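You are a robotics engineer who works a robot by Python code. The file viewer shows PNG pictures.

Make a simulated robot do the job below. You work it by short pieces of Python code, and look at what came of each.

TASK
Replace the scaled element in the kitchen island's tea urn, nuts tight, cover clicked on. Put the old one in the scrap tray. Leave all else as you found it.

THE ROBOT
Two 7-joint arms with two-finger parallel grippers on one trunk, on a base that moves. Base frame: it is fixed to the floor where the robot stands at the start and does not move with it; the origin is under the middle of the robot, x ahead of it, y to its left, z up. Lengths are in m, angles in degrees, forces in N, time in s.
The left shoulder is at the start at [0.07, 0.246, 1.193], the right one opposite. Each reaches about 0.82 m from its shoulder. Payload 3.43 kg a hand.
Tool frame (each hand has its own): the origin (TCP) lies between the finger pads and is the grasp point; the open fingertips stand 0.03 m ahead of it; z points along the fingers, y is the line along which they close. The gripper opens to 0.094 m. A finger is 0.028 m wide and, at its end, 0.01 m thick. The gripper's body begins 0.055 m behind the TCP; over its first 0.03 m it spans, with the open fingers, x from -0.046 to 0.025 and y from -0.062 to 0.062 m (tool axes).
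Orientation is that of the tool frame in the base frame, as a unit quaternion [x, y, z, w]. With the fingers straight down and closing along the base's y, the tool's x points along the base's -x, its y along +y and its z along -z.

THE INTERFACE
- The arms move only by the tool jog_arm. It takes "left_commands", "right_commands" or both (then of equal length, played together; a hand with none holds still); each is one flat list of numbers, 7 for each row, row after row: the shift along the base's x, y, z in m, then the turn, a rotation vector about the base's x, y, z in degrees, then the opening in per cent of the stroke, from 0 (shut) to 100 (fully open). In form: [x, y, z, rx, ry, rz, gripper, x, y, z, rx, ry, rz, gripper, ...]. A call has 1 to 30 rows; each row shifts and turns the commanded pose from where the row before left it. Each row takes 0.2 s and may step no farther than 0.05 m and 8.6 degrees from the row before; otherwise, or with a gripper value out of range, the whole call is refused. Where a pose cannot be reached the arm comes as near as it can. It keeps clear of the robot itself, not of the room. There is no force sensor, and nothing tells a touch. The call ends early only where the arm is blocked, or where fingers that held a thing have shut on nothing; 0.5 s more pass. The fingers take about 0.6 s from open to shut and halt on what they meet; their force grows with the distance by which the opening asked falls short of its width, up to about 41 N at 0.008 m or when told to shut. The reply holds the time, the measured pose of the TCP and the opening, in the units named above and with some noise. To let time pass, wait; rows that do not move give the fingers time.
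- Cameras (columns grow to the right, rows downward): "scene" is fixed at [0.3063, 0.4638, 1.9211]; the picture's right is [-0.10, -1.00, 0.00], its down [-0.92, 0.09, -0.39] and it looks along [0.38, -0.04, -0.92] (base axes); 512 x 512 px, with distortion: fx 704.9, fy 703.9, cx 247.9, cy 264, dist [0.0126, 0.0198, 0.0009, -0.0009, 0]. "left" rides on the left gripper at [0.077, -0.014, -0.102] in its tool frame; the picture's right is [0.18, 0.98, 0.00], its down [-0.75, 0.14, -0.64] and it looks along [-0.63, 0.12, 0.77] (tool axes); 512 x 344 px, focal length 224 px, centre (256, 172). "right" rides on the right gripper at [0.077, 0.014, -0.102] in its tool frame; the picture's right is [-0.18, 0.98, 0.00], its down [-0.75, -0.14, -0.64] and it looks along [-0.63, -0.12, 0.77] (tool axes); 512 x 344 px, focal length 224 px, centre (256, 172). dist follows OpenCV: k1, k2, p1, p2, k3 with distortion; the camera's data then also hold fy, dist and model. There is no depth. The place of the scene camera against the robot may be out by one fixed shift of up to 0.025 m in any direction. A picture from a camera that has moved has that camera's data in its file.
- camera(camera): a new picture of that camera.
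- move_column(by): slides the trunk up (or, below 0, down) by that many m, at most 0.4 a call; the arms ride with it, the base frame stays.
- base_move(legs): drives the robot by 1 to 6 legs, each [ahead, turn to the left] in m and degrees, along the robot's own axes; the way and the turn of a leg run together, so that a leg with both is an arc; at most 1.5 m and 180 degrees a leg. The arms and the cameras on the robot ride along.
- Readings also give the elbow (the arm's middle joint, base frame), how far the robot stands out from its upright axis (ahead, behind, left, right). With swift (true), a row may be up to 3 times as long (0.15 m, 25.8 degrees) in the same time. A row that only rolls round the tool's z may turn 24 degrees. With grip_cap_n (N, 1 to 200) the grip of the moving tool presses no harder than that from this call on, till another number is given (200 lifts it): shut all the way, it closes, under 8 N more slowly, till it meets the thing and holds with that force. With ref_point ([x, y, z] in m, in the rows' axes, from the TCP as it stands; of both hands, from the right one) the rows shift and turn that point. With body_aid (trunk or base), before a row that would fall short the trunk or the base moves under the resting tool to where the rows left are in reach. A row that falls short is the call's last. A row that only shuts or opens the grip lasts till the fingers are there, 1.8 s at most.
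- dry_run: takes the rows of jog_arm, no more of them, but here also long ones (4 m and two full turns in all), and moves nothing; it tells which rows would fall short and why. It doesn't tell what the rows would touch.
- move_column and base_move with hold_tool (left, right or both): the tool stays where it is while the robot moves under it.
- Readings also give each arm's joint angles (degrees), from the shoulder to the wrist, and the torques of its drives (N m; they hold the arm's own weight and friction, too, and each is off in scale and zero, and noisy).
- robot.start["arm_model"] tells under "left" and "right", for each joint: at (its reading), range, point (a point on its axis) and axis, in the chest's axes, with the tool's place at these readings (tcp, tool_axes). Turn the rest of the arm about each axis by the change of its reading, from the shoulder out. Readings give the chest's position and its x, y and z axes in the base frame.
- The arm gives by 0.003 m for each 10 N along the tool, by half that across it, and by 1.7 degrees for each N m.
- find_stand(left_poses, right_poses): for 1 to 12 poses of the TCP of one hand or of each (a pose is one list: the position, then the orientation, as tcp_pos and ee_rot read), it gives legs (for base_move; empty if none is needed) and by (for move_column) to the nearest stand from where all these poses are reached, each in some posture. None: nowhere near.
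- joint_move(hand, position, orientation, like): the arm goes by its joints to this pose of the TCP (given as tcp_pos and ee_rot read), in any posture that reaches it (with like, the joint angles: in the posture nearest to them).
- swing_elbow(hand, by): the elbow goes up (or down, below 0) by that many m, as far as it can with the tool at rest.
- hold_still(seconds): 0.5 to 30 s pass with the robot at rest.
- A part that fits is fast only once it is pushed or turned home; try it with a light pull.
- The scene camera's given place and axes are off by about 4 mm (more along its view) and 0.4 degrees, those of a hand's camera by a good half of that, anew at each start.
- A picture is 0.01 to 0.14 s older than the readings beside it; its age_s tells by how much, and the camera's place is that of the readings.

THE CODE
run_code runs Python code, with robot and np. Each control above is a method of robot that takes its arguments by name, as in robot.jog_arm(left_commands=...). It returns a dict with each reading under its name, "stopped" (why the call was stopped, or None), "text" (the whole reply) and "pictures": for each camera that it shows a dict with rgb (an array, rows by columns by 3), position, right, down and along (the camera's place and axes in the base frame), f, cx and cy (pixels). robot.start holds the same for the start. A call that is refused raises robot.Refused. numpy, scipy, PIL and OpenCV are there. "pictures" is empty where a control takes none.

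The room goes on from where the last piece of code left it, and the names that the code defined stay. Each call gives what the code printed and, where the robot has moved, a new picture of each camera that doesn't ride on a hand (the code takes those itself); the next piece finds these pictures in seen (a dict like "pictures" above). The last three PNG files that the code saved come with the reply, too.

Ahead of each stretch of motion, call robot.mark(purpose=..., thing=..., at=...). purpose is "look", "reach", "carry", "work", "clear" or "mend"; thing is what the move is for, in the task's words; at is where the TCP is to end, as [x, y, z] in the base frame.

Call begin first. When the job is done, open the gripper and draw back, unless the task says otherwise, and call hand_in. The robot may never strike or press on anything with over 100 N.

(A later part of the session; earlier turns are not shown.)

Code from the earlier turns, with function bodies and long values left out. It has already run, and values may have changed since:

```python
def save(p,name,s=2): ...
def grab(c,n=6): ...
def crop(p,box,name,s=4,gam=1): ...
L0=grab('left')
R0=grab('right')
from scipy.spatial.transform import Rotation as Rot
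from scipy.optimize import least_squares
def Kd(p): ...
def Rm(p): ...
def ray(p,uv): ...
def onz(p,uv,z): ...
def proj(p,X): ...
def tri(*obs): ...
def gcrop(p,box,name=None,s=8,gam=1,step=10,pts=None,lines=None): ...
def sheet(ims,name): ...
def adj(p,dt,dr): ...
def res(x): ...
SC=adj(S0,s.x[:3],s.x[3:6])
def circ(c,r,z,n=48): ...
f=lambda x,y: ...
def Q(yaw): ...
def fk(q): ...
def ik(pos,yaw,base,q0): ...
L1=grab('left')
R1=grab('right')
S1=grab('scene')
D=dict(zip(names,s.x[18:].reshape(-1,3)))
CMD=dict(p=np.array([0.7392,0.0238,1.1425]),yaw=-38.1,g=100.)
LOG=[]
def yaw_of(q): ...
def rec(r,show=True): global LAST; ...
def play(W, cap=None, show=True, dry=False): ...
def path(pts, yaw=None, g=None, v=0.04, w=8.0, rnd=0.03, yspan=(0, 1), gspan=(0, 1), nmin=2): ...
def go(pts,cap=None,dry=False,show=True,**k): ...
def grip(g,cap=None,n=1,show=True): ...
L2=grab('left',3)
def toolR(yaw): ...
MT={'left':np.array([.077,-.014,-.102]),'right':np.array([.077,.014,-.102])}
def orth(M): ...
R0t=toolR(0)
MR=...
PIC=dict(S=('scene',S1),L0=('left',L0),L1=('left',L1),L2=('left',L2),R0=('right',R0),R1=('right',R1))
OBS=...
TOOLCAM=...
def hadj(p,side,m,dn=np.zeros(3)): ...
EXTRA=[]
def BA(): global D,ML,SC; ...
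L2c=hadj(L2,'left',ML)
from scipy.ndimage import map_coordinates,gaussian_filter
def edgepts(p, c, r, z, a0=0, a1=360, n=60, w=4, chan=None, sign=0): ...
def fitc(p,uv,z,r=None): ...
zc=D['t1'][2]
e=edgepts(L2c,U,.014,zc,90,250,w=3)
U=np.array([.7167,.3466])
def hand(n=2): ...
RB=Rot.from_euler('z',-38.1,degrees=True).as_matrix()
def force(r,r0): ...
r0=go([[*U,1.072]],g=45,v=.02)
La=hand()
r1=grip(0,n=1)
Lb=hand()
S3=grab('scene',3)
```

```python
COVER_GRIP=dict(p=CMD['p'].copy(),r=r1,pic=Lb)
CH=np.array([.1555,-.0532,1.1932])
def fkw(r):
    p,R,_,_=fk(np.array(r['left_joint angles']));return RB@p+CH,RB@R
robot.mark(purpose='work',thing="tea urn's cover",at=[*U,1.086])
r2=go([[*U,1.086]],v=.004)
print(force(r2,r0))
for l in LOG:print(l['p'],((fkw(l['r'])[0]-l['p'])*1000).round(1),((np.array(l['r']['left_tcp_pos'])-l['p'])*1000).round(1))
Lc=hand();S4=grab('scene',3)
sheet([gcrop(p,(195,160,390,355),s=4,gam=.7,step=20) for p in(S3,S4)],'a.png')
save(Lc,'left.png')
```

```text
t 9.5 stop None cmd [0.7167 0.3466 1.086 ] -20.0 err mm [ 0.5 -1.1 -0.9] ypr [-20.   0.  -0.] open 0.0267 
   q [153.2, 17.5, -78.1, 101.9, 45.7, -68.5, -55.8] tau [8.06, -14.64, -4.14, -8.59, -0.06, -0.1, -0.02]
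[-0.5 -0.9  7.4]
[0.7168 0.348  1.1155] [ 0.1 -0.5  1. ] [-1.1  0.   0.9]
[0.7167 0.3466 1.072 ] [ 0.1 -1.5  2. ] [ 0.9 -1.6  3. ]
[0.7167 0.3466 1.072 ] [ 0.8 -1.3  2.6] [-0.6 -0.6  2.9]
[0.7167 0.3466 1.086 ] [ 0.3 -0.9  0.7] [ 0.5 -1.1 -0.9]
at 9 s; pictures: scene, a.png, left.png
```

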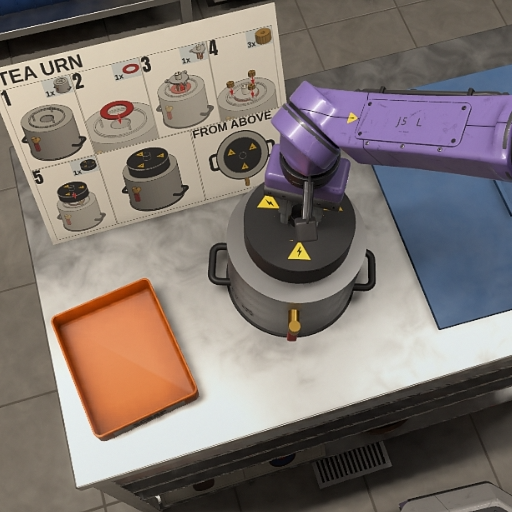

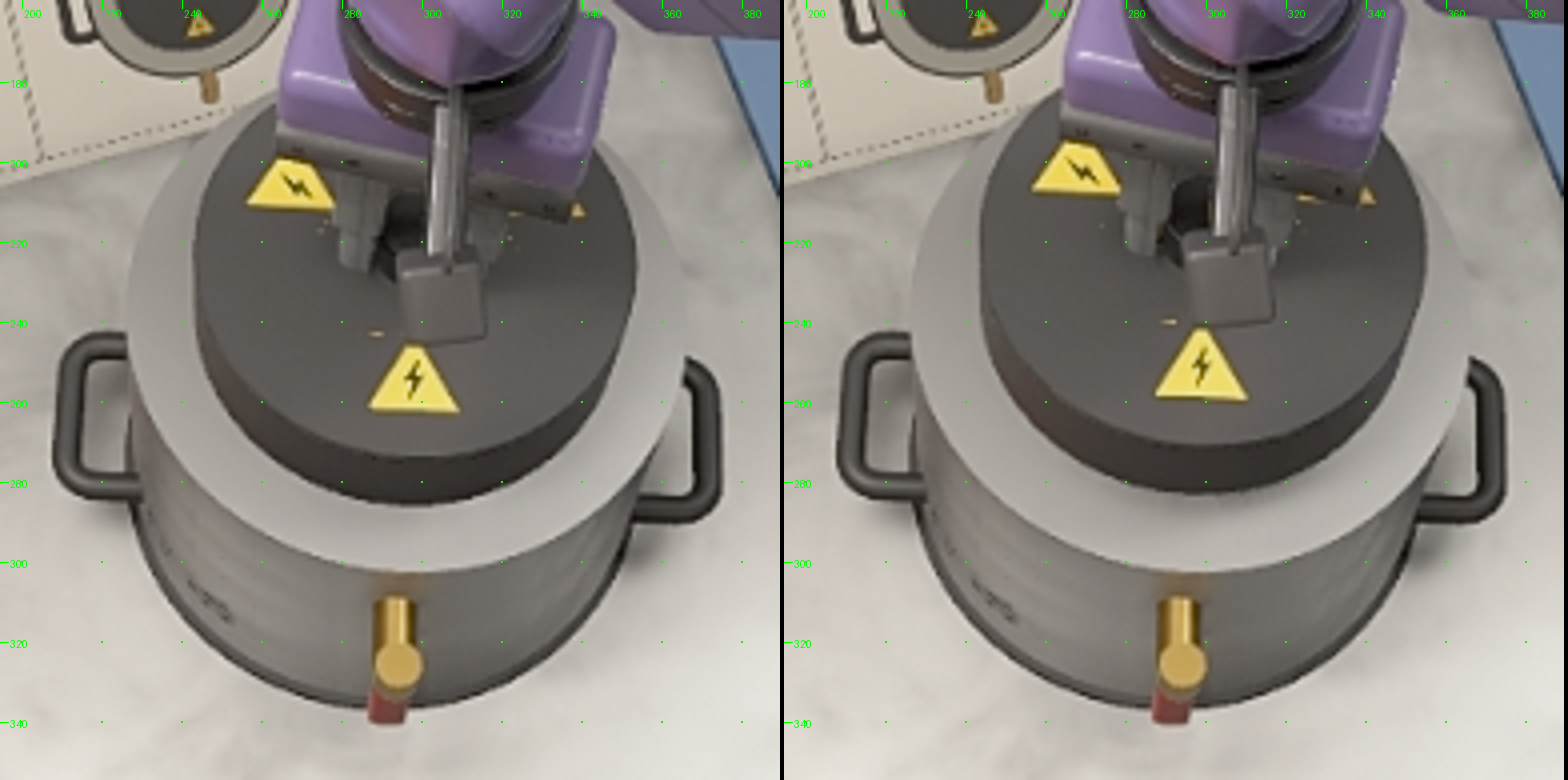

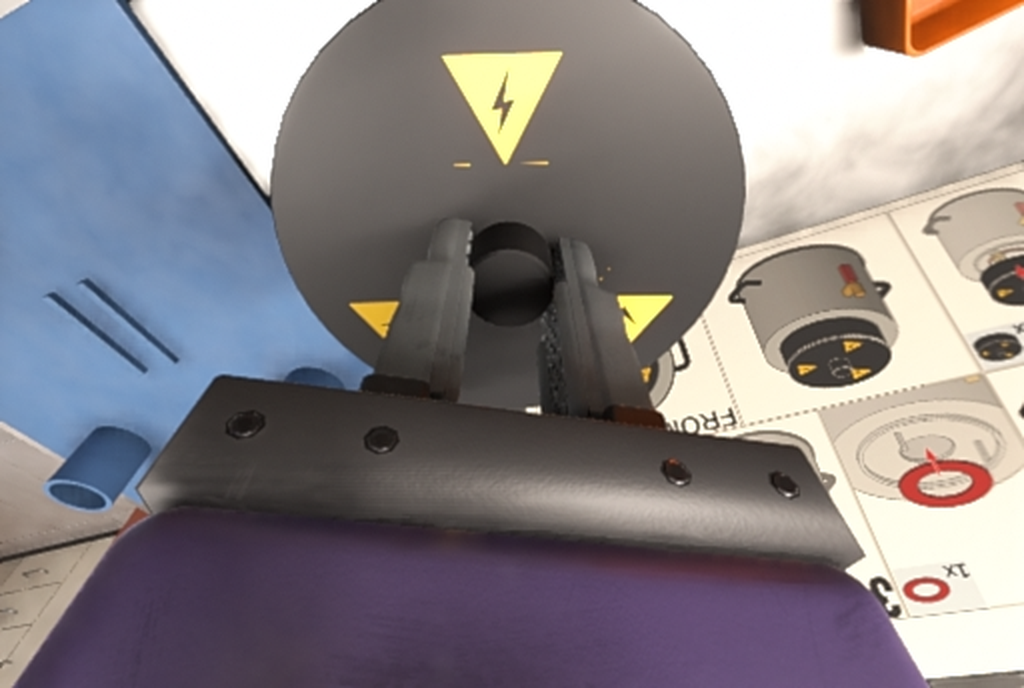

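```python
CV=np.array([.797,.066])
robot.mark(purpose='carry',thing="tea urn's cover",at=[*CV,.929])
W=path([[*U,1.142],[.775,.15,1.142],[*CV,1.06],[*CV,.935]],v=.04,rnd=.04)
print(W.round(3));print(play(W,dry=True))
r3=play(W)
r4=go([[*CV,.9285]],v=.004)
print(force(r4,r3),[((fkw(r)[0])*1000).round(1) for r in(r3,r4)])
Ld=hand();S5=grab('scene',6)
gcrop(S5,(215,160,380,320),'a.png',s=7,gam=.8,step=10)
save(Ld,'left.png')
```

```text
[[  0.717   0.347   1.101 -20.      0.   ]
 [  0.718   0.342   1.131 -20.      0.   ]
 [  0.728   0.308   1.142 -20.      0.   ]
 [  0.74    0.27    1.142 -20.      0.   ]
 [  0.751   0.232   1.142 -20.      0.   ]
 [  0.762   0.194   1.142 -20.      0.   ]
 [  0.773   0.157   1.137 -20.      0.   ]
 [  0.782   0.124   1.117 -20.      0.   ]
 [  0.789   0.096   1.09  -20.      0.   ]
 [  0.795   0.074   1.058 -20.      0.   ]
 [  0.797   0.066   1.02  -20.      0.   ]
 [  0.797   0.066   0.981 -20.      0.   ]
 [  0.797   0.066   0.95  -20.      0.   ]
 [  0.797   0.066   0.935 -20.      0.   ]]
every row is in reach
t 12.7 stop None cmd [0.797 0.066 0.935] -20.0 err mm [ 0.4 -2.3 -1.3] ypr [-20.   -0.    0.1] open 0.0267 
   q [125.3, -1.4, -42.8, 101.8, 65.8, -53.5, -36.5] tau [20.31, -3.27, -5.34, -5.17, -0.01, -0.02, -0.22]
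t 13.3 stop None cmd [0.797  0.066  0.9285] -20.0 err mm [-0.4 -3.6  5.1] ypr [-20.   -0.1   0.1] open 0.0267 
   q [125.2, -1.1, -42.7, 101.6, 65.7, -53.4, -36.5] tau [14.44, -1.73, -2.65, -2.32, -0.14, -0.55, -0.04]
[ -2.6   0.  -12.5] [array([796.6,  63.1, 933.9]), array([797.2,  63.5, 932.8])]
at 13 s; pictures: scene, a.png, left.png
```

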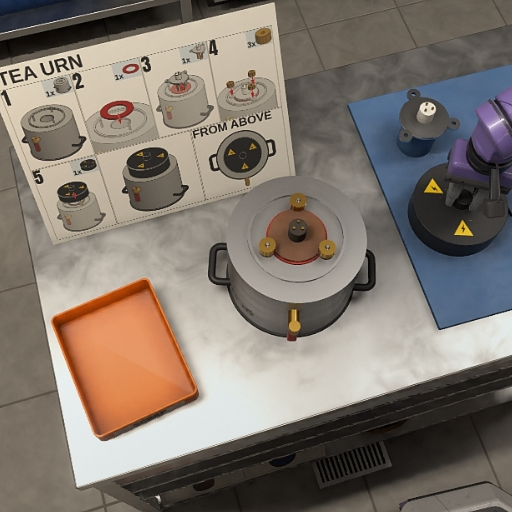

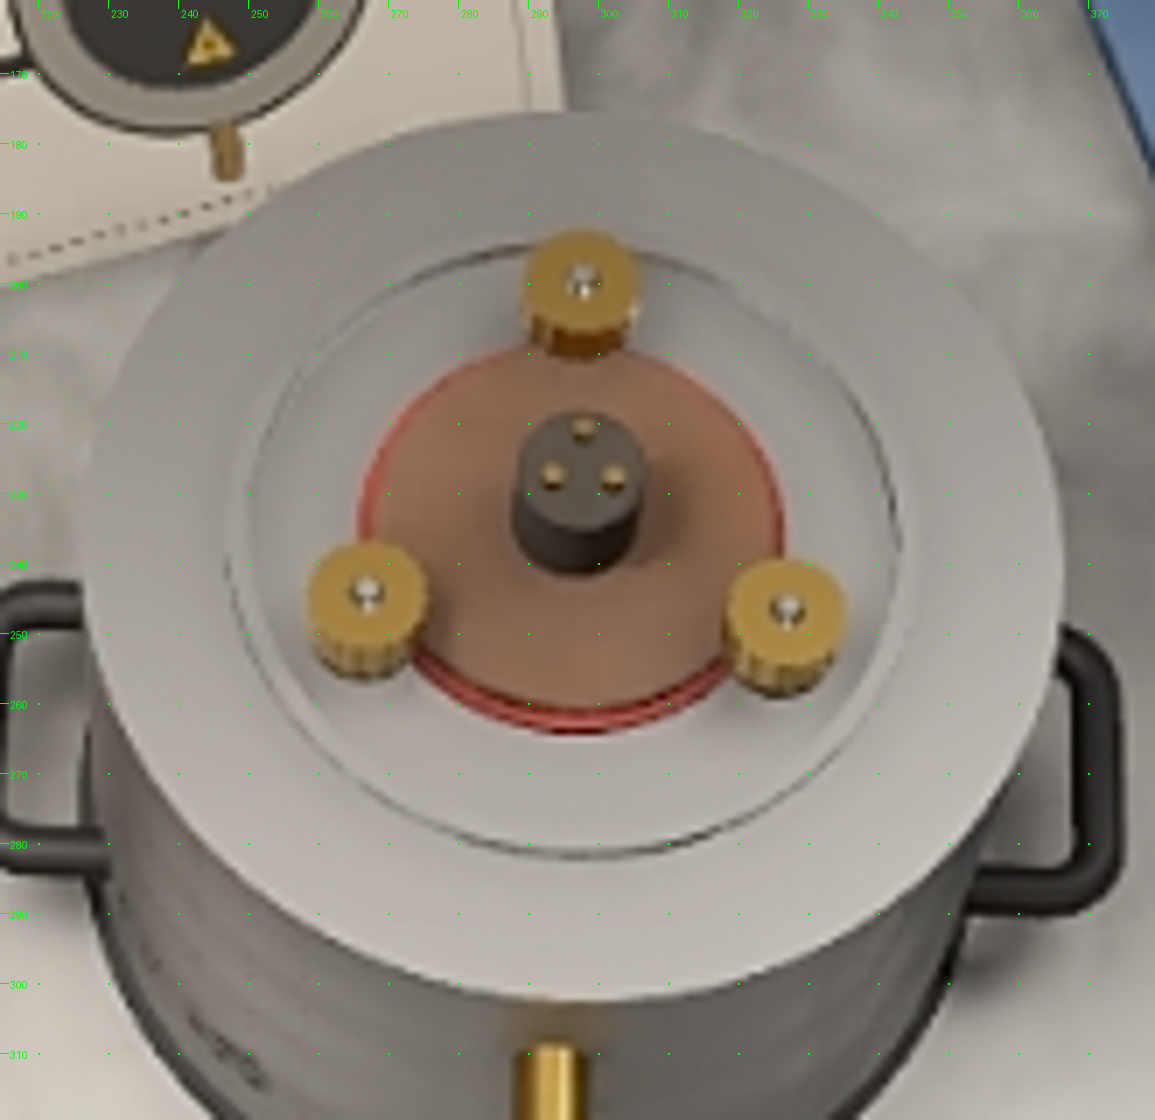

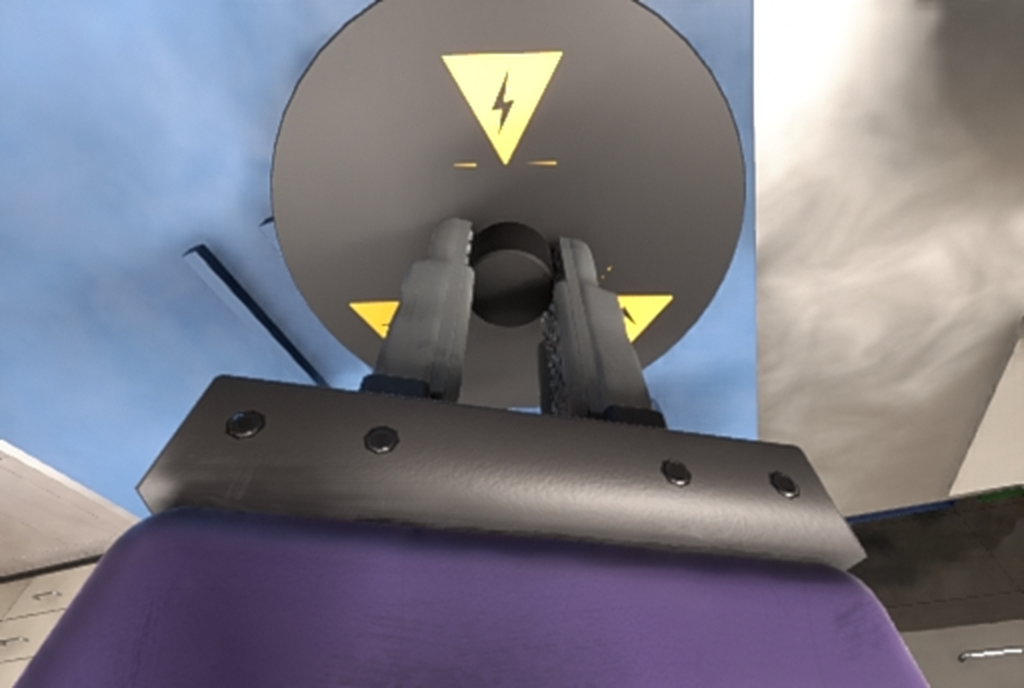

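```python
SC5=dict(SC);SC5['rgb']=S5['rgb']
def scene(n=3):
    p=dict(SC);p['rgb']=grab('scene',n)['rgb'];return p
tc=adj(TOOLCAM,ML[:3],ML[3:])
for uv in [(180,100.8),(170,98.7),(163,101),(151,118.5),(138,119.7),(130,128),(100,160),(92,175),(328,126.2),(340,129),(352,151),(363,155),(375,175),(395,213)]:
    o,v=ray(tc,uv);print(uv,[(o+v*(x-o[0])/v[0]).round(4) for x in(.0135,.009)])
for z in [1.01,1.015,1.02]:
    cs=[]
    for uv in [(297.6,200),(267,244.6),(327,247.2)]:
        c=onz(SC5,uv,z);e=edgepts(SC5,c,.012,z,-100,100,n=30,w=2.5);x,_=fitc(SC5,e,z);cs.append(x)
    cs=np.array(cs);c=cs[:,:2].mean(0);print(z,c,cs[:,2],np.linalg.norm(cs[:,:2]-c,axis=1),np.degrees(np.arctan2(*(cs[:,:2]-c)[:,::-1].T)))
for z in [1.02,1.025,1.03]:print('block',onz(SC5,(297.5,226.7),z))
pts=np.vstack([proj(SC,circ(U,r,z)) for r,z in [(.013,1.023),(.013,1.001),(.04,1.001),(.043,.998),(.067,.995),(.071,.995)]])
gcrop(S5,(240,185,355,290),'a.png',s=11,gam=.8,step=10,pts=pts)
```

```text
(180, 100.8) [array([ 0.0135, -0.0473,  0.0295]), array([ 0.009 , -0.0498,  0.0391])]
(170, 98.7) [array([ 0.0135, -0.0533,  0.0299]), array([ 0.009 , -0.0562,  0.0396])]
(163, 101) [array([ 0.0135, -0.0559,  0.0253]), array([ 0.009 , -0.0591,  0.0346])]
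(151, 118.5) [array([ 0.0135, -0.0552,  0.0035]), array([ 0.009 , -0.0583,  0.0112])]
(138, 119.7) [array([ 0.0135, -0.0603,  0.0004]), array([ 0.009 , -0.0638,  0.0079])]
(130, 128) [array([ 0.0135, -0.0606, -0.008 ]), array([ 0.009 , -0.0641, -0.0012])]
(100, 160) [array([ 0.0135, -0.0614, -0.0328]), array([ 0.009 , -0.0649, -0.0278])]
(92, 175) [array([ 0.0135, -0.0599, -0.0412]), array([ 0.009 , -0.0633, -0.0368])]
(328, 126.2) [array([0.0135, 0.0468, 0.03  ]), array([0.009 , 0.0512, 0.0396])]
(340, 129) [array([0.0135, 0.0549, 0.0289]), array([0.009 , 0.0599, 0.0385])]
(352, 151) [array([0.0135, 0.0542, 0.0036]), array([0.009 , 0.0592, 0.0113])]
(363, 155) [array([0.0135, 0.06  , 0.0012]), array([0.009 , 0.0654, 0.0087])]
(375, 175) [array([ 0.0135,  0.0596, -0.0161]), array([ 0.009 ,  0.065 , -0.0098])]
(395, 213) [array([ 0.0135,  0.0577, -0.0407]), array([ 0.009 ,  0.0629, -0.0363])]
1.01 [0.7197 0.3452] [0.0121 0.0119 0.0117] [0.0483 0.0483 0.0484] [  -8.026   111.8657 -127.9917]
1.015 [0.7173 0.3458] [0.0121 0.0118 0.0117] [0.048  0.0481 0.0481] [  -8.0424  111.8793 -127.9596]
1.02 [0.715  0.3465] [0.012  0.0117 0.0116] [0.0477 0.0478 0.0478] [  -8.0147  111.8693 -127.9924]
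block [0.7201 0.3454 1.02  ]
block [0.7178 0.3461 1.025 ]
block [0.7154 0.3467 1.03  ]
at 13 s; pictures: a.png
```

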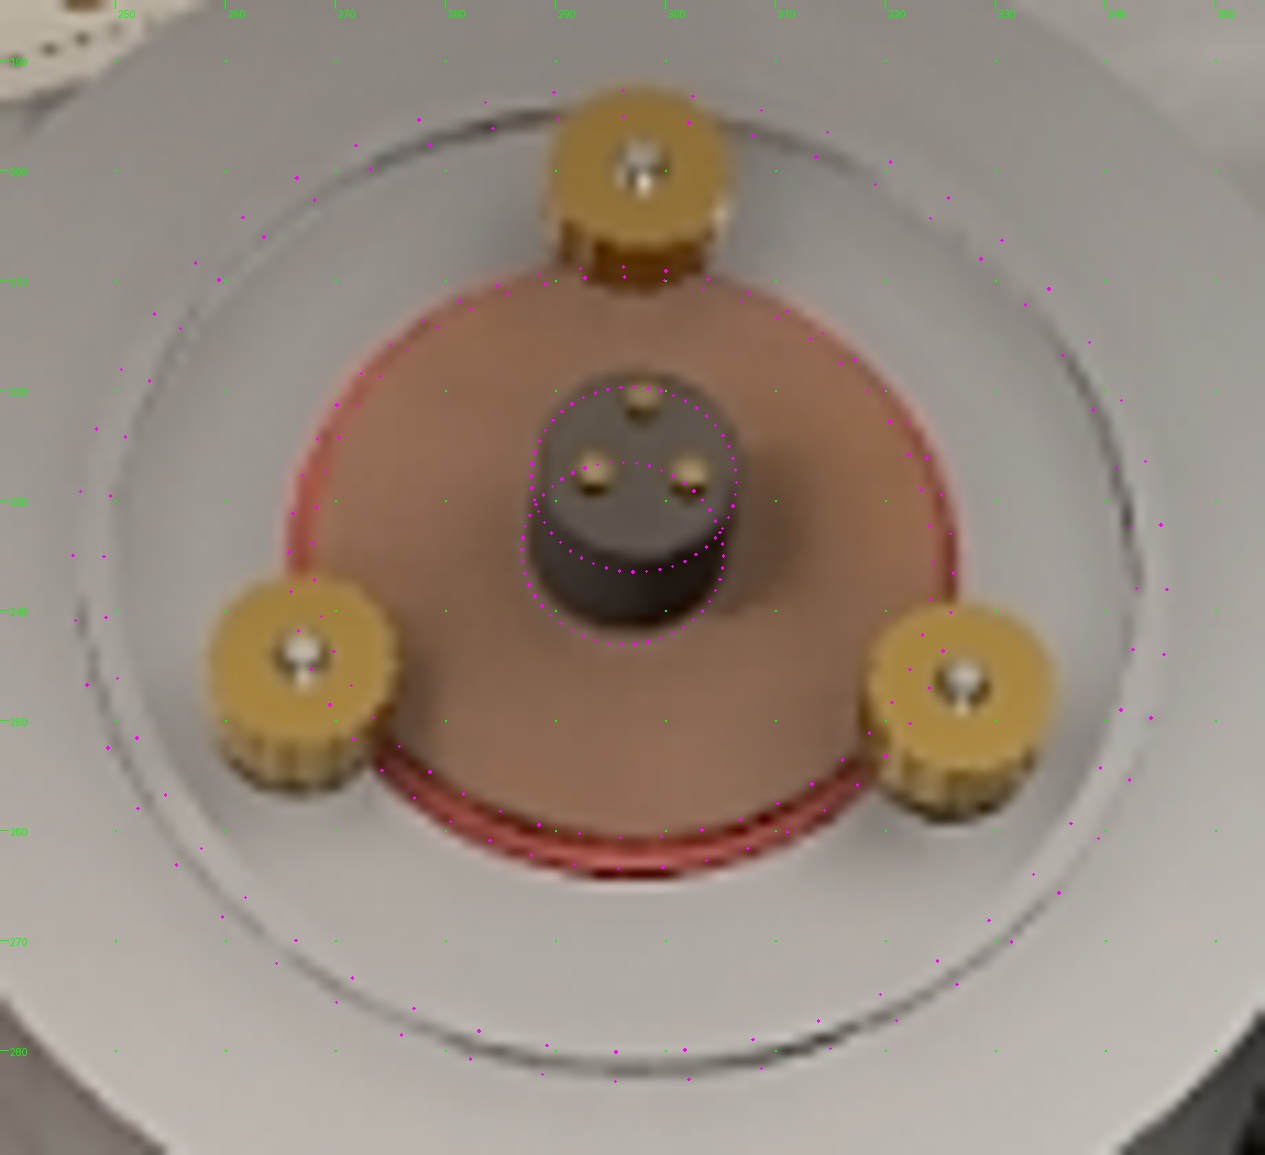

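```python
COVER_SET=dict(p=CMD['p'].copy(),r=r4,pic=Ld)
ANG=[-128,112,-8];ZN=1.0165
NUT=[U+.048*np.array([np.cos(np.radians(a)),np.sin(np.radians(a))]) for a in ANG]
def hand(n=2):
    p=grab('left',n);pf,Rf=fkw(LAST);Rg=Rm(p)@MR['left'].T;R=orth(Rf+Rg)
    pc=p['position']-R@np.array([.0765,-.0142,-.102])
    t=.6*pf+.2*np.array(LAST['left_tcp_pos'])+.2*pc
    p['tcp']=t;p['R']=R;p['yaw']=CMD['yaw'];p['cmd']=CMD['p'].copy();p['alt']=np.array([pf,LAST['left_tcp_pos'],pc])
    p['position']=t+R@MT['left'];p['right'],p['down'],p['along']=(R@MR['left']).T
    p['raw']=dict(p)
    return hadj(p,'left',ML)
robot.mark(purpose='clear',thing="tea urn's cover",at=[*CV,.97])
play([[*CV,.931,-20,44],[*CV,.933,-20,44]],show=False)
robot.mark(purpose='reach',thing='first nut',at=[*NUT[0],1.036])
W=path([[*CV,1.02],[.75,.17,1.085],[*NUT[0],1.085],[*NUT[0],1.058]],yaw=-122,g=36,w=8.5,yspan=(.08,.95),gspan=(.3,.8))
print(len(W),play(W,dry=True))
r5=play(W)
Le=hand();print(Le['alt'])
def urnpts(p):return np.vstack([proj(p,circ(U,r,z)) for r,z in [(.013,1.027),(.04,1.003),(.1,.995)]]+[proj(p,circ(n,.012,ZN,24)) for n in NUT])
gcrop(Le,(100,0,420,230),'left.png',s=4,gam=1,step=50,pts=urnpts(Le))
```

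```text
16 every row is in reach
t 17.7 stop None cmd [0.6871 0.3088 1.058 ] -122.0 err mm [-0.6 -1.5  0.4] ypr [-122.    -0.1   -0.1] open 0.0351 
   q [160.0, 13.9, -73.3, 114.4, 35.6, -56.5, -156.0] tau [7.04, -11.99, -2.14, -7.06, -0.08, 0.11, -0.14]
[[0.6865 0.3073 1.057 ]
 [0.6865 0.3073 1.0584]
 [0.6869 0.3078 1.0577]]
at 18 s; pictures: scene, left.png
```

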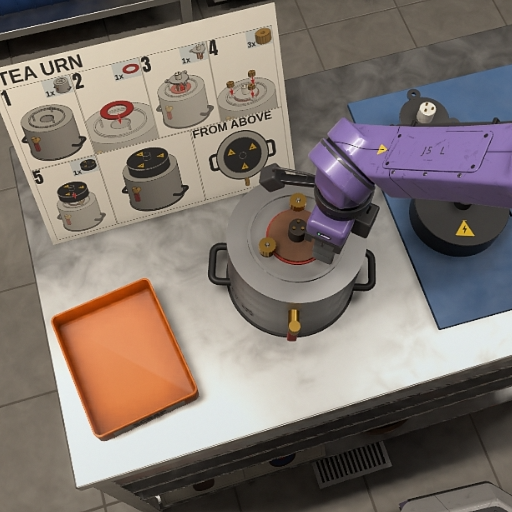

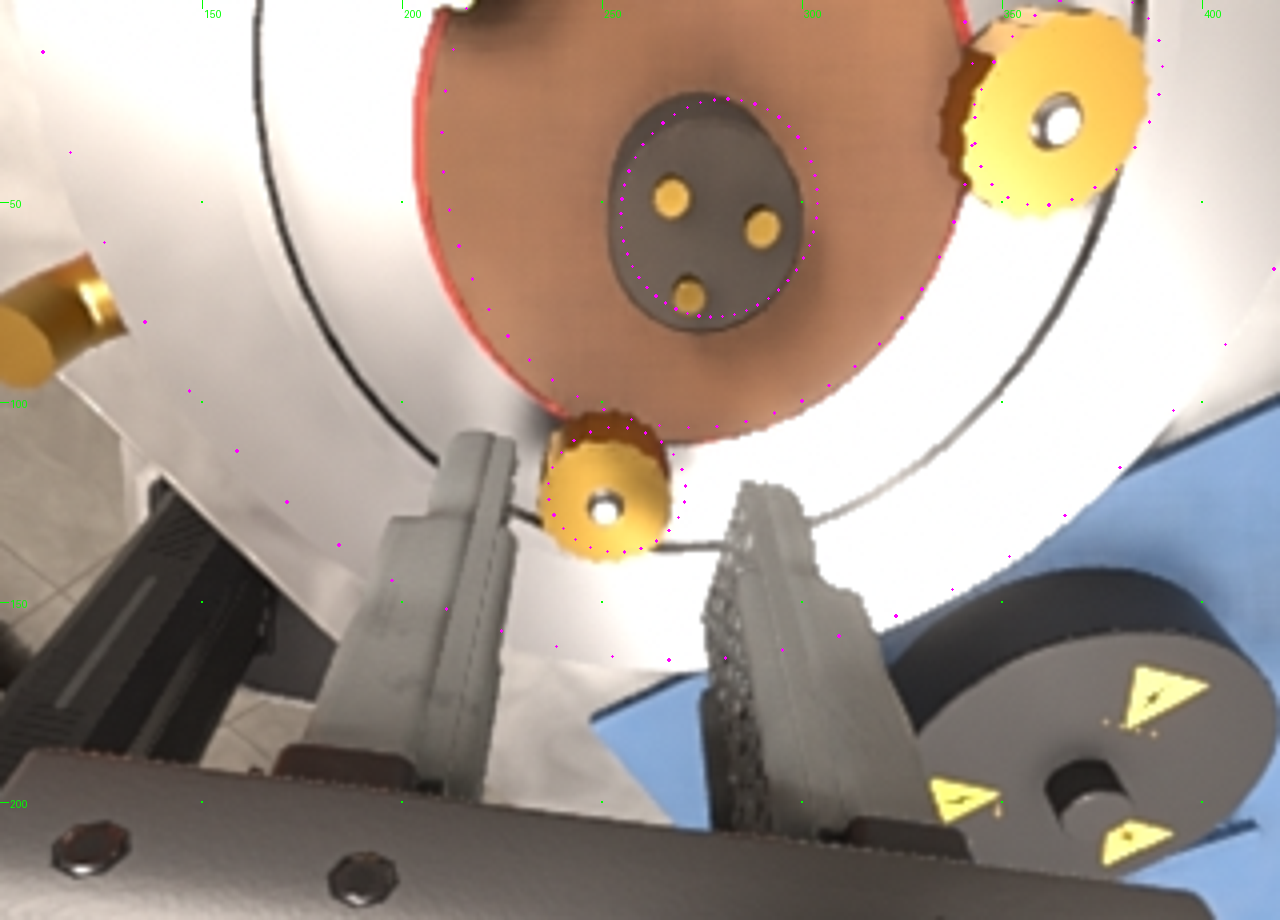

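```python
S6=scene(4)
for z in [1.0145,1.0165,1.0185]:
    out=[]
    for uv in [(250.5,125),(363,28.5)]:
        c=onz(Le,uv,z);e=edgepts(Le,c,.012,z,n=60,w=3,chan=(0,1,-1));x,m=fitc(Le,e,z);out.append(x)
    print(z,out,np.linalg.norm(out[0][:2]-out[1][:2]))
for z in [1.001,1.003,1.005]:
    e=edgepts(Le,U+[-.002,-.001],.0403,z,n=80,w=3);print('flange',z,fitc(Le,e,z))
e=edgepts(Le,U+[-.002,-.001],.013,1.027,n=40,w=3);print('block',fitc(Le,e,1.027))
P3=[D['matc'],D['tap'],D['rib1n'],D['rib1f'],D['rib2f'],D['matf'],D['lug'],D['tabc']]
print(proj(Le,P3))
gcrop(Le,(0,0,512,250),'left.png',s=3,gam=1,step=50,pts=proj(Le,P3))
sheet([gcrop(Le,(235,165,265,195),s=10,pts=proj(Le,P3)),gcrop(Le,(88,70,120,100),s=10,pts=proj(Le,P3)),gcrop(Le,(430,110,512,190),s=10,pts=proj(Le,P3))],'a.png')
gcrop(S6,(250,120,390,275),'b.png',s=7,gam=.7)
```

```text
1.0145 [array([0.684 , 0.3064, 0.0119]), array([0.7632, 0.338 , 0.012 ])] 0.08522297526873186
1.0165 [array([0.6845, 0.3074, 0.0117]), array([0.7625, 0.3385, 0.0119])] 0.08402945635012224
1.0185 [array([0.6849, 0.3084, 0.0116]), array([0.7619, 0.3391, 0.0117])] 0.08285463927959719
flange 1.001 (array([0.7145, 0.3449, 0.0416]), np.float64(0.23))
flange 1.003 (array([0.7147, 0.3456, 0.0414]), np.float64(0.25))
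flange 1.005 (array([0.7142, 0.3459, 0.041 ]), np.float64(0.31))
block (array([0.7144, 0.3452, 0.0133]), np.float64(0.07))
[[ 248.5518  179.913 ]
 [ 105.4987   84.2376]
 [ 359.6949  212.1207]
 [ 411.8003  194.4571]
 [ 414.8984  206.5709]
 [ 561.449    33.5533]
 [ 476.2913  146.7497]
 [-489.481  -478.9656]]
at 18 s; pictures: left.png, a.png, b.png
```

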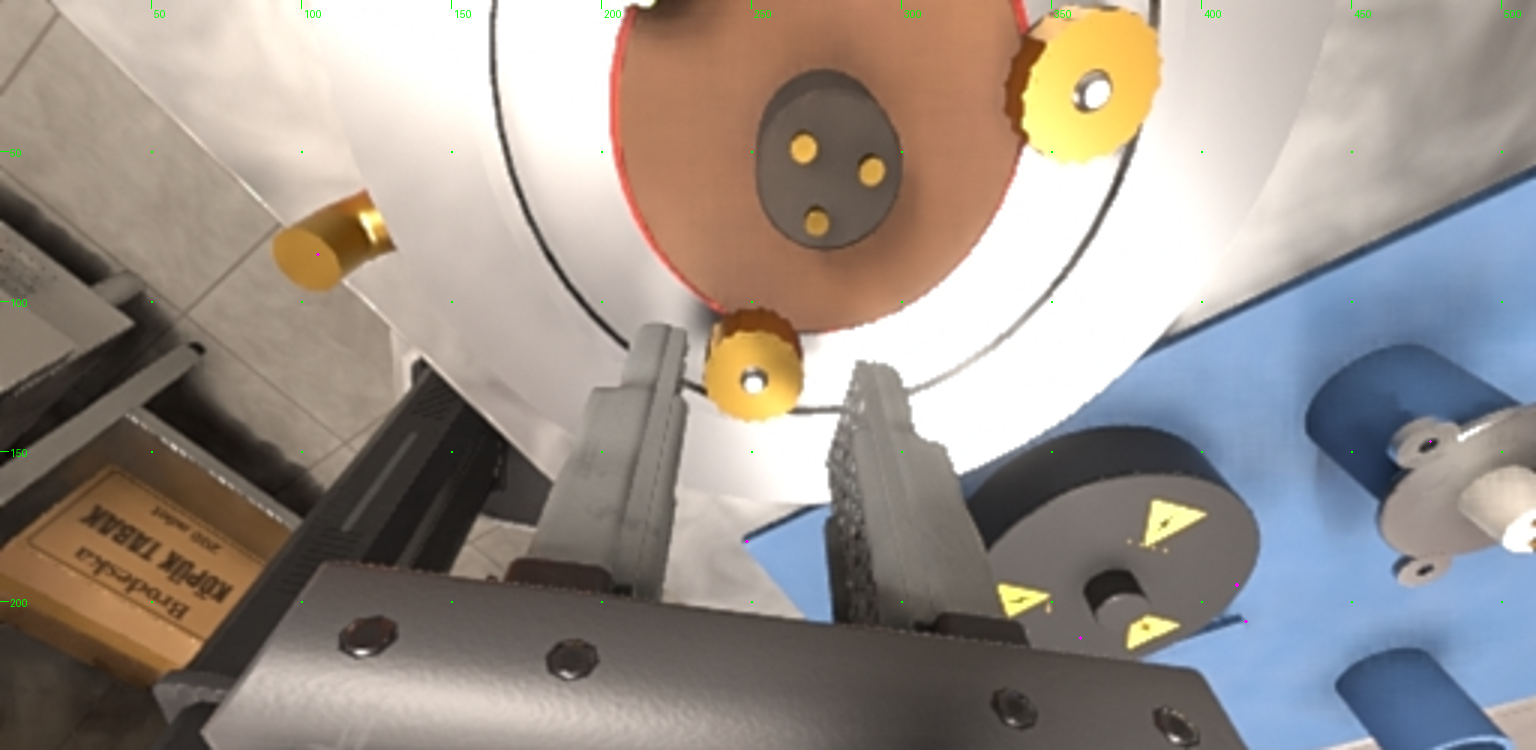

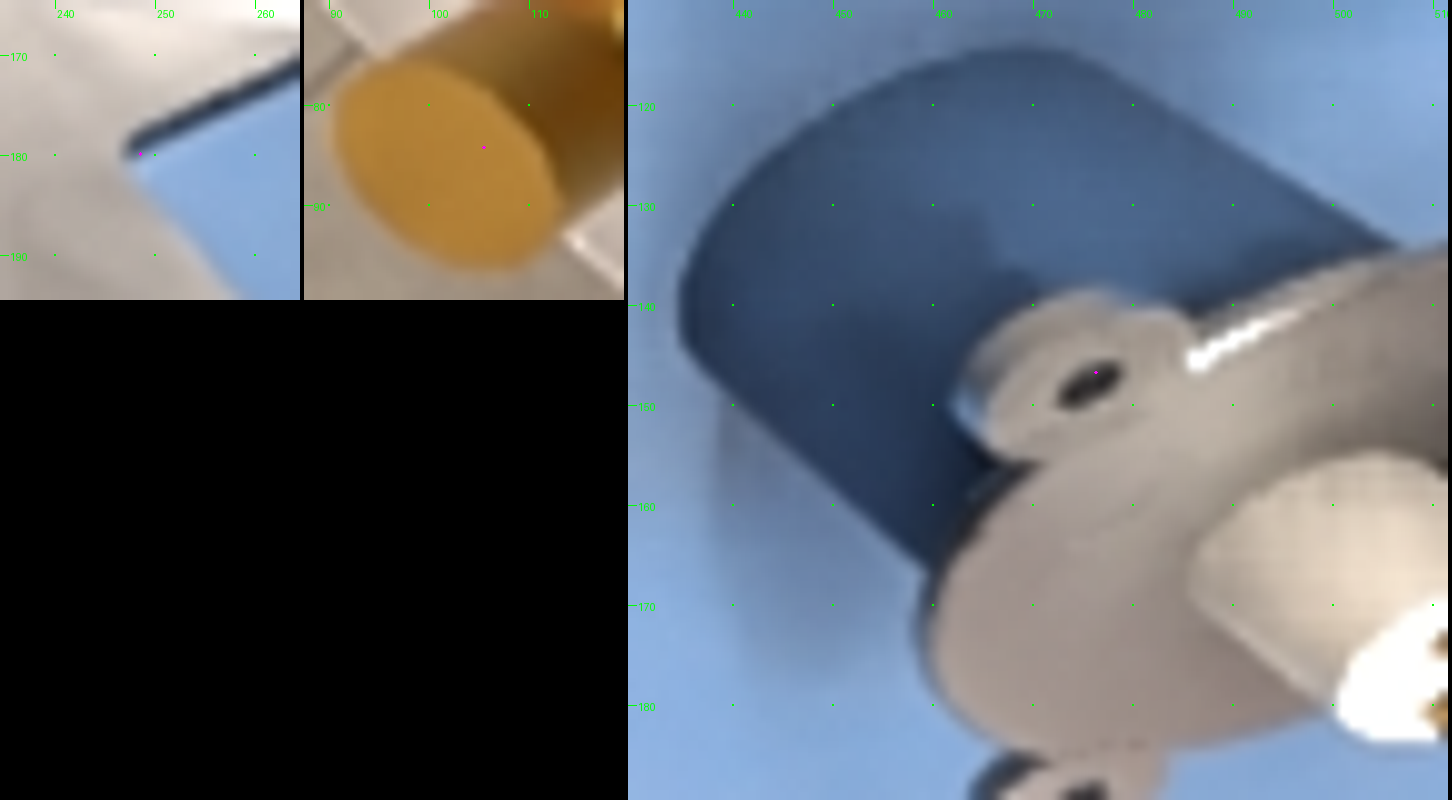

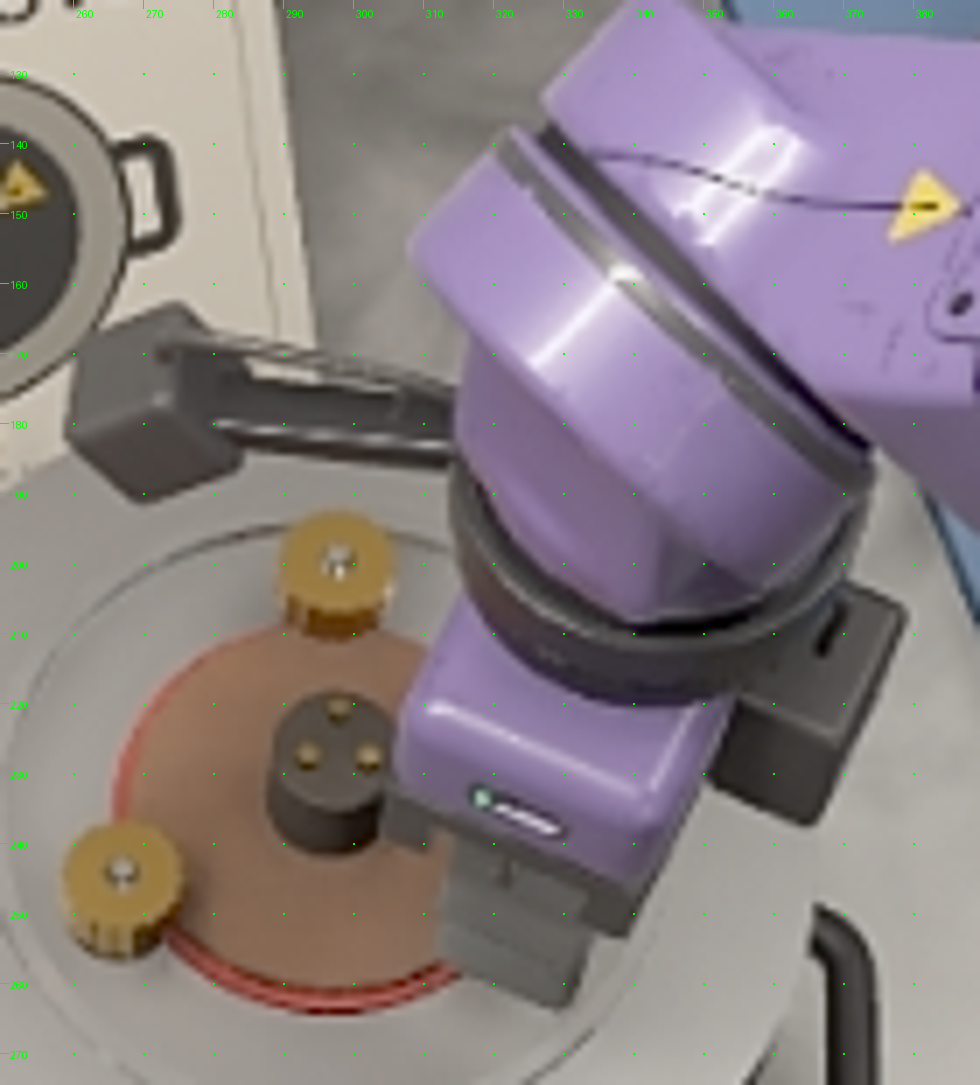

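```python
ZN=1.0178
def nutfit(p,c,z,r=.0117):
    c=np.array(c[:2],float)
    for w in(6,3,2):
        e=edgepts(p,c,r,z,n=72,w=w,chan=(0,1,-1),sign=-1)
        x,m=fitc(p,e,z,r);c=x[:2]
    return c,m,e
def shownut(p,c,z,name='left.png',e=None,gam=1):
    ax=p['tcp']+p['R'][:,2]*(p['tcp'][2]-z)
    return gcrop(p,(195,85,315,190),name,s=8,gam=gam,pts=np.vstack([proj(p,circ(c,.0117,z,24)),proj(p,ax)]))
c,m,e=nutfit(Le,NUT[0],ZN);print(c,m,(c-Le['tcp'][:2])*1000)
t=CMD['p']+np.r_[c-Le['tcp'][:2],ZN+.0195-Le['tcp'][2]]
r6=go([t],v=.012,yaw=-129)
Lf=hand();c,m,e=nutfit(Lf,c,ZN);print(Lf['alt'],c,m,(c-Lf['tcp'][:2])*1000)
shownut(Lf,c,ZN)
```

```text
[0.6848 0.308 ] 0.15 [-1.8438  0.6432]
t 18.6 stop None cmd [0.6853 0.3094 1.0379] -129.0 err mm [-0.2 -1.3  0.7] ypr [-129.2    0.     0.1] open 0.0351 
   q [161.0, 16.7, -72.0, 115.1, 32.3, -52.2, -163.0] tau [6.43, -11.81, -1.58, -6.31, -0.03, -0.13, -0.14]
[[0.6852 0.3077 1.0374]
 [0.6851 0.3081 1.0386]
 [0.6859 0.308  1.0384]] [0.6848 0.3081] 0.15 [-0.4881  0.3219]
at 19 s; pictures: scene, left.png
```

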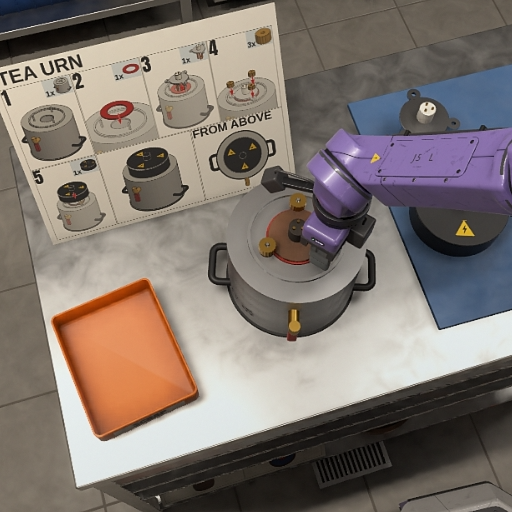

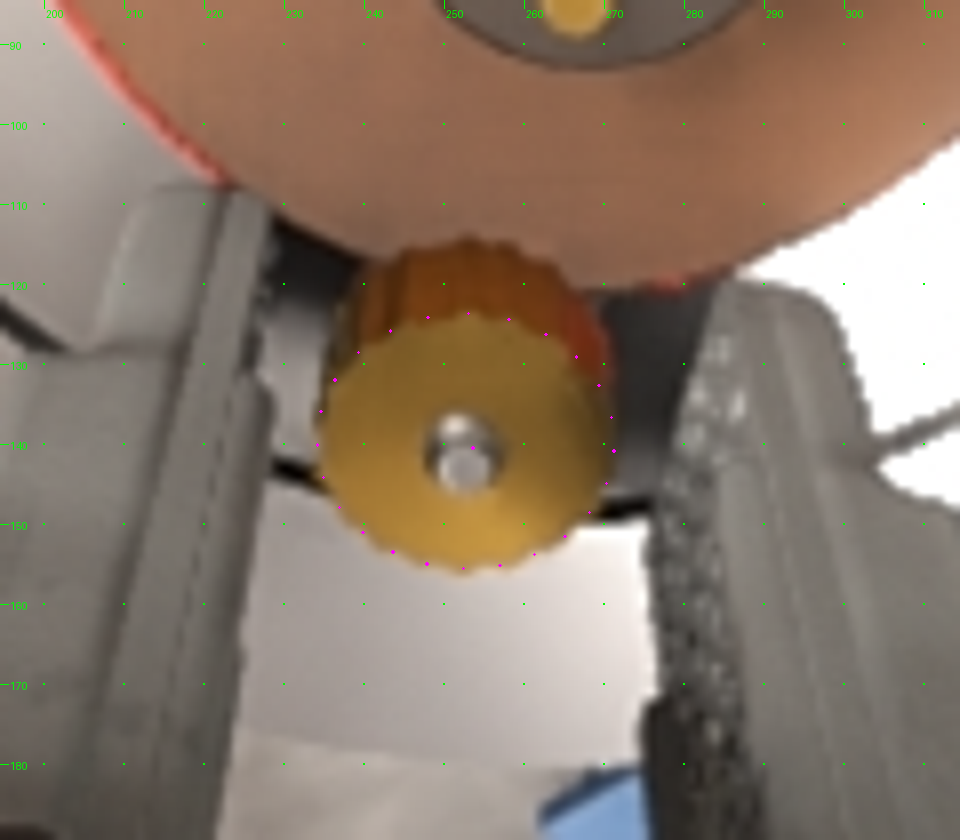

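```python
def roll(dy,dz=0,w=22,dxy=(0,0),g=None,cap=None,show=True,ease=True):
    # rows that only roll may take 24 degrees
    W=path([CMD['p']+[dxy[0],dxy[1],dz]],yaw=CMD['yaw']+dy,w=w,g=g,nmin=1);return play(W,cap=cap,show=show)
robot.mark(purpose='work',thing='first nut',at=list(CMD['p']))
r7=play([np.r_[CMD['p']+[-.0005,.0003,0],CMD['yaw'],25],np.r_[CMD['p']+[-.0005,.0003,0],CMD['yaw'],0]])
Lg=hand();print(force(r7,r6),Lg['alt'])
r8=roll(150)
Lh=hand();print(force(r8,r6),Lh['alt'])
sheet([gcrop(p,(195,85,315,190),s=6) for p in(Lg,Lh)],'a.png')
gcrop(Lh,(100,0,420,230),'left.png',s=3,gam=1,step=50,pts=urnpts(Lh))
def urnpos(p=None):
    p=p or scene(3);e=edgepts(p,U,.1,.995,100,260,n=50);x,m=fitc(p,e,.995,.1002)
    e=edgepts(p,D['tap'],.0085,D['tap'][2],n=30,w=3,chan=(0,1,-1),sign=-1);t,_=fitc(p,e,D['tap'][2]);d=t[:2]-x[:2]
    return x[:2],round(np.degrees(np.arctan2(-d[1],-d[0])),2)
print(urnpos(SC5),urnpos())
```

```text
t 19.6 stop None cmd [0.6848 0.3097 1.0379] -129.0 err mm [-0.2 -1.4  0.7] ypr [-128.8   -0.     0.3] open 0.0219 
   q [161.0, 16.6, -72.0, 115.3, 32.3, -52.0, -162.9] tau [5.96, -11.29, -1.37, -6.75, 0.15, 0.03, 0.16]
[ 1.5  0.4 -1.6] [[0.6846 0.3074 1.0372]
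 [0.6846 0.3083 1.0386]
 [0.6849 0.3091 1.0378]]
t 22.0 stop None cmd [0.6848 0.3097 1.0379] 21.0 err mm [ 2.5 -0.2  0.4] ypr [21.  -0.3  0.2] open 0.0219 
   q [137.1, 10.4, -78.9, 115.0, 68.4, -66.7, -31.3] tau [9.08, -7.17, -5.6, -2.33, -0.63, -1.37, 0.01]
[-10.1   0.7   4. ] [[0.6867 0.3088 1.0394]
 [0.6873 0.3095 1.0383]
 [0.687  0.3092 1.0381]]
(array([0.7168, 0.346 ]), np.float64(-8.13)) (array([0.7168, 0.346 ]), np.float64(-8.11))
at 22 s; pictures: scene, a.png, left.png
```

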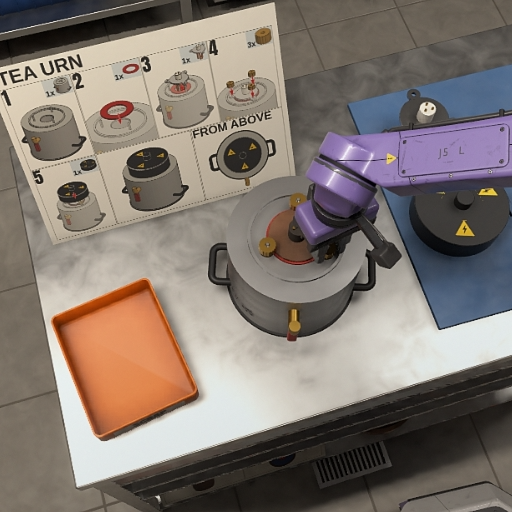

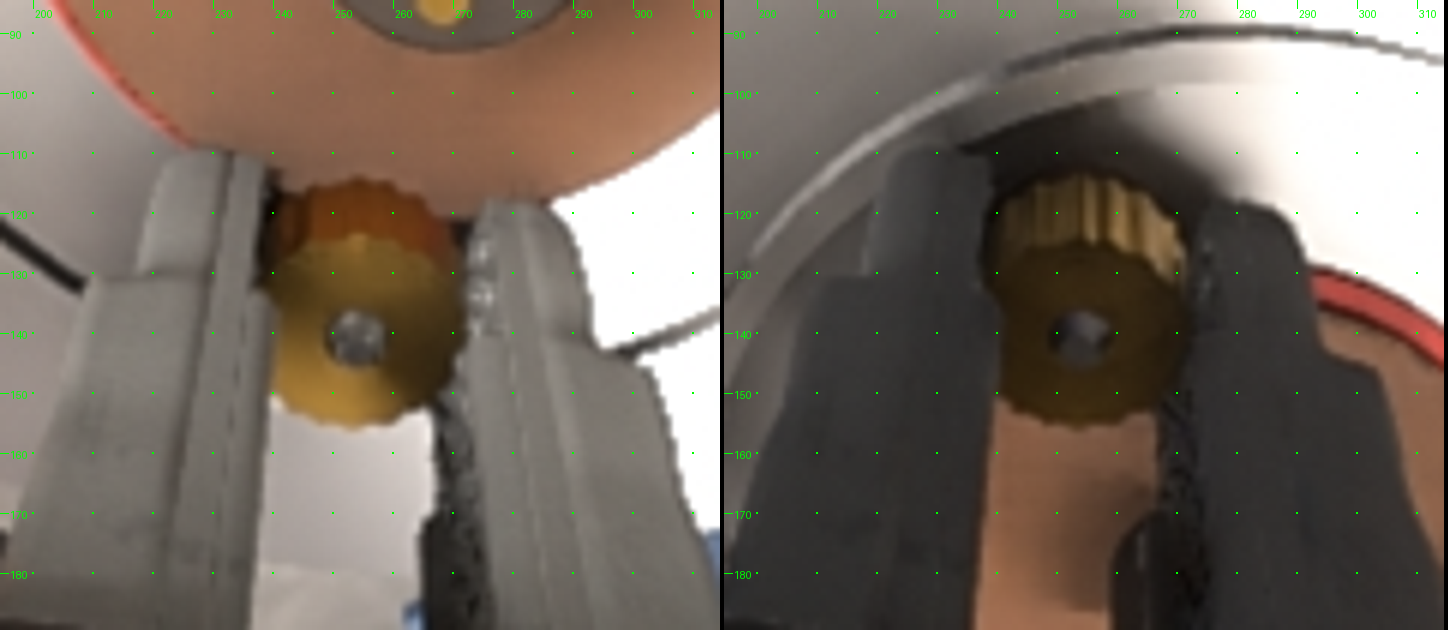

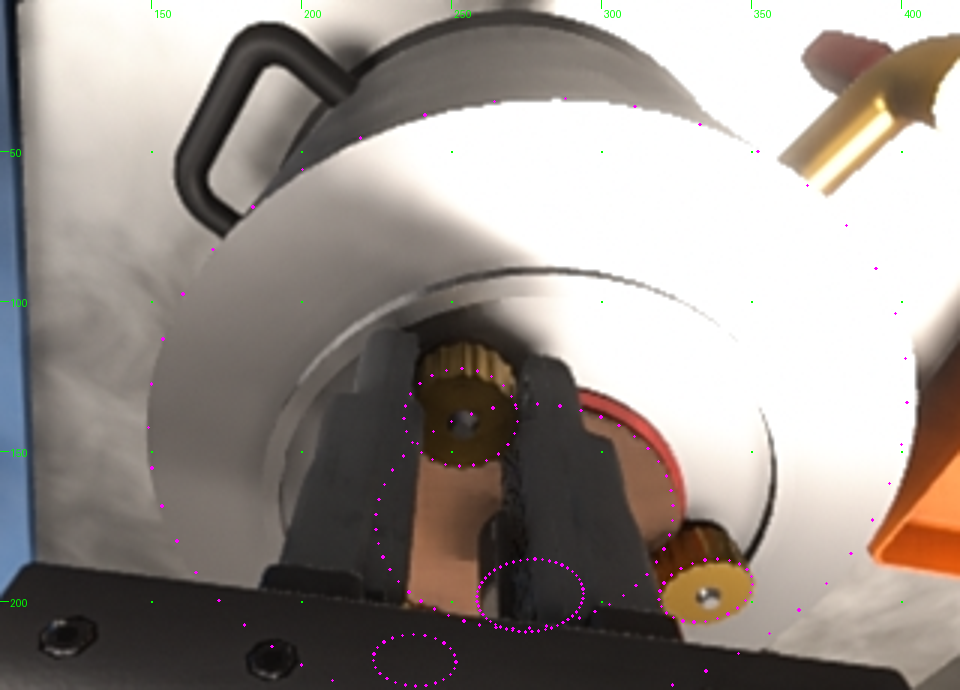

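```python
def cpx(p,c,z,r=.0117):
    c,m,e=nutfit(p,c,z,r);return tuple(proj(p,[*c,z])[0])
def cpx_s(uv,z):
    c=onz(SC5,uv,z);e=edgepts(SC5,c,.0118,z,n=40,w=2,chan=(0,1,-1),sign=-1);x,_=fitc(SC5,e,z);return tuple(proj(SC5,[*x[:2],z])[0])
PIC.update(Le=('left',Le['raw']),Lf=('left',Lf['raw']),Lh=('left',Lh['raw']))
sh=np.array([-.002,-.0008])
OBS['n0']=dict(S=cpx_s((327,247.2),ZN),Le=cpx(Le,NUT[0]+sh,ZN),Lf=cpx(Lf,NUT[0]+sh,ZN))
OBS['n1']=dict(S=cpx_s((267,244.6),ZN),Lh=cpx(Lh,NUT[1],ZN))
OBS['n2']=dict(S=cpx_s((297.6,200),ZN),Le=cpx(Le,NUT[2]+sh,ZN),Lf=cpx(Lf,NUT[2]+sh,ZN))
OBS['matc']['Le']=(247.5,180.6);OBS['lug']['Le']=(475.7,148);OBS['tap']['Le']=cpx(Le,D['tap'][:2]+sh,D['tap'][2],.0085)
OBS['tap']['Lf']=cpx(Lf,D['tap'][:2]+sh,D['tap'][2],.0085)
print(OBS['n0'],OBS['n1'],OBS['n2'],OBS['tap'])
gcrop(Lh,(0,0,512,250),'left.png',s=3,step=50,pts=proj(Lh,P3))
print(proj(Lh,P3),cpx(Lh,D['tap'][:2],D['tap'][2],.0085))
```

```text
{'S': (np.float64(326.9531952904358), np.float64(247.045719348558)), 'Le': (np.float64(250.930968536529), np.float64(125.60281818731234)), 'Lf': (np.float64(252.74014523866003), np.float64(140.4992275105739))} {'S': (np.float64(266.9300320805875), np.float64(244.57482808412203)), 'Lh': (np.float64(335.2478725785692), np.float64(197.6161513057694))} {'S': (np.float64(297.7013694333113), np.float64(199.90983430851944)), 'Le': (np.float64(363.0447281076603), np.float64(30.046650229499363)), 'Lf': (np.float64(370.3415505509113), np.float64(18.347256526834173))} {'S': (294.2, 325.6), 'L0': (198.7, 182.1), 'R0': (469.4, 159), 'Le': (np.float64(101.19752220863754), np.float64(85.9890056227937)), 'Lf': (np.float64(96.40932282381402), np.float64(114.8325344024682))}
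[[  93.2859 -188.6977]
 [ 421.3763   28.9191]
 [-136.571   -50.2747]
 [ -77.5084   62.0786]
 [-125.2633   47.8778]
 [ 110.7596  202.1569]
 [  38.32    172.5005]
 [ 660.6115   38.883 ]] (np.float64(423.0506470176563), np.float64(28.87428272855624))
at 22 s; pictures: left.png
```

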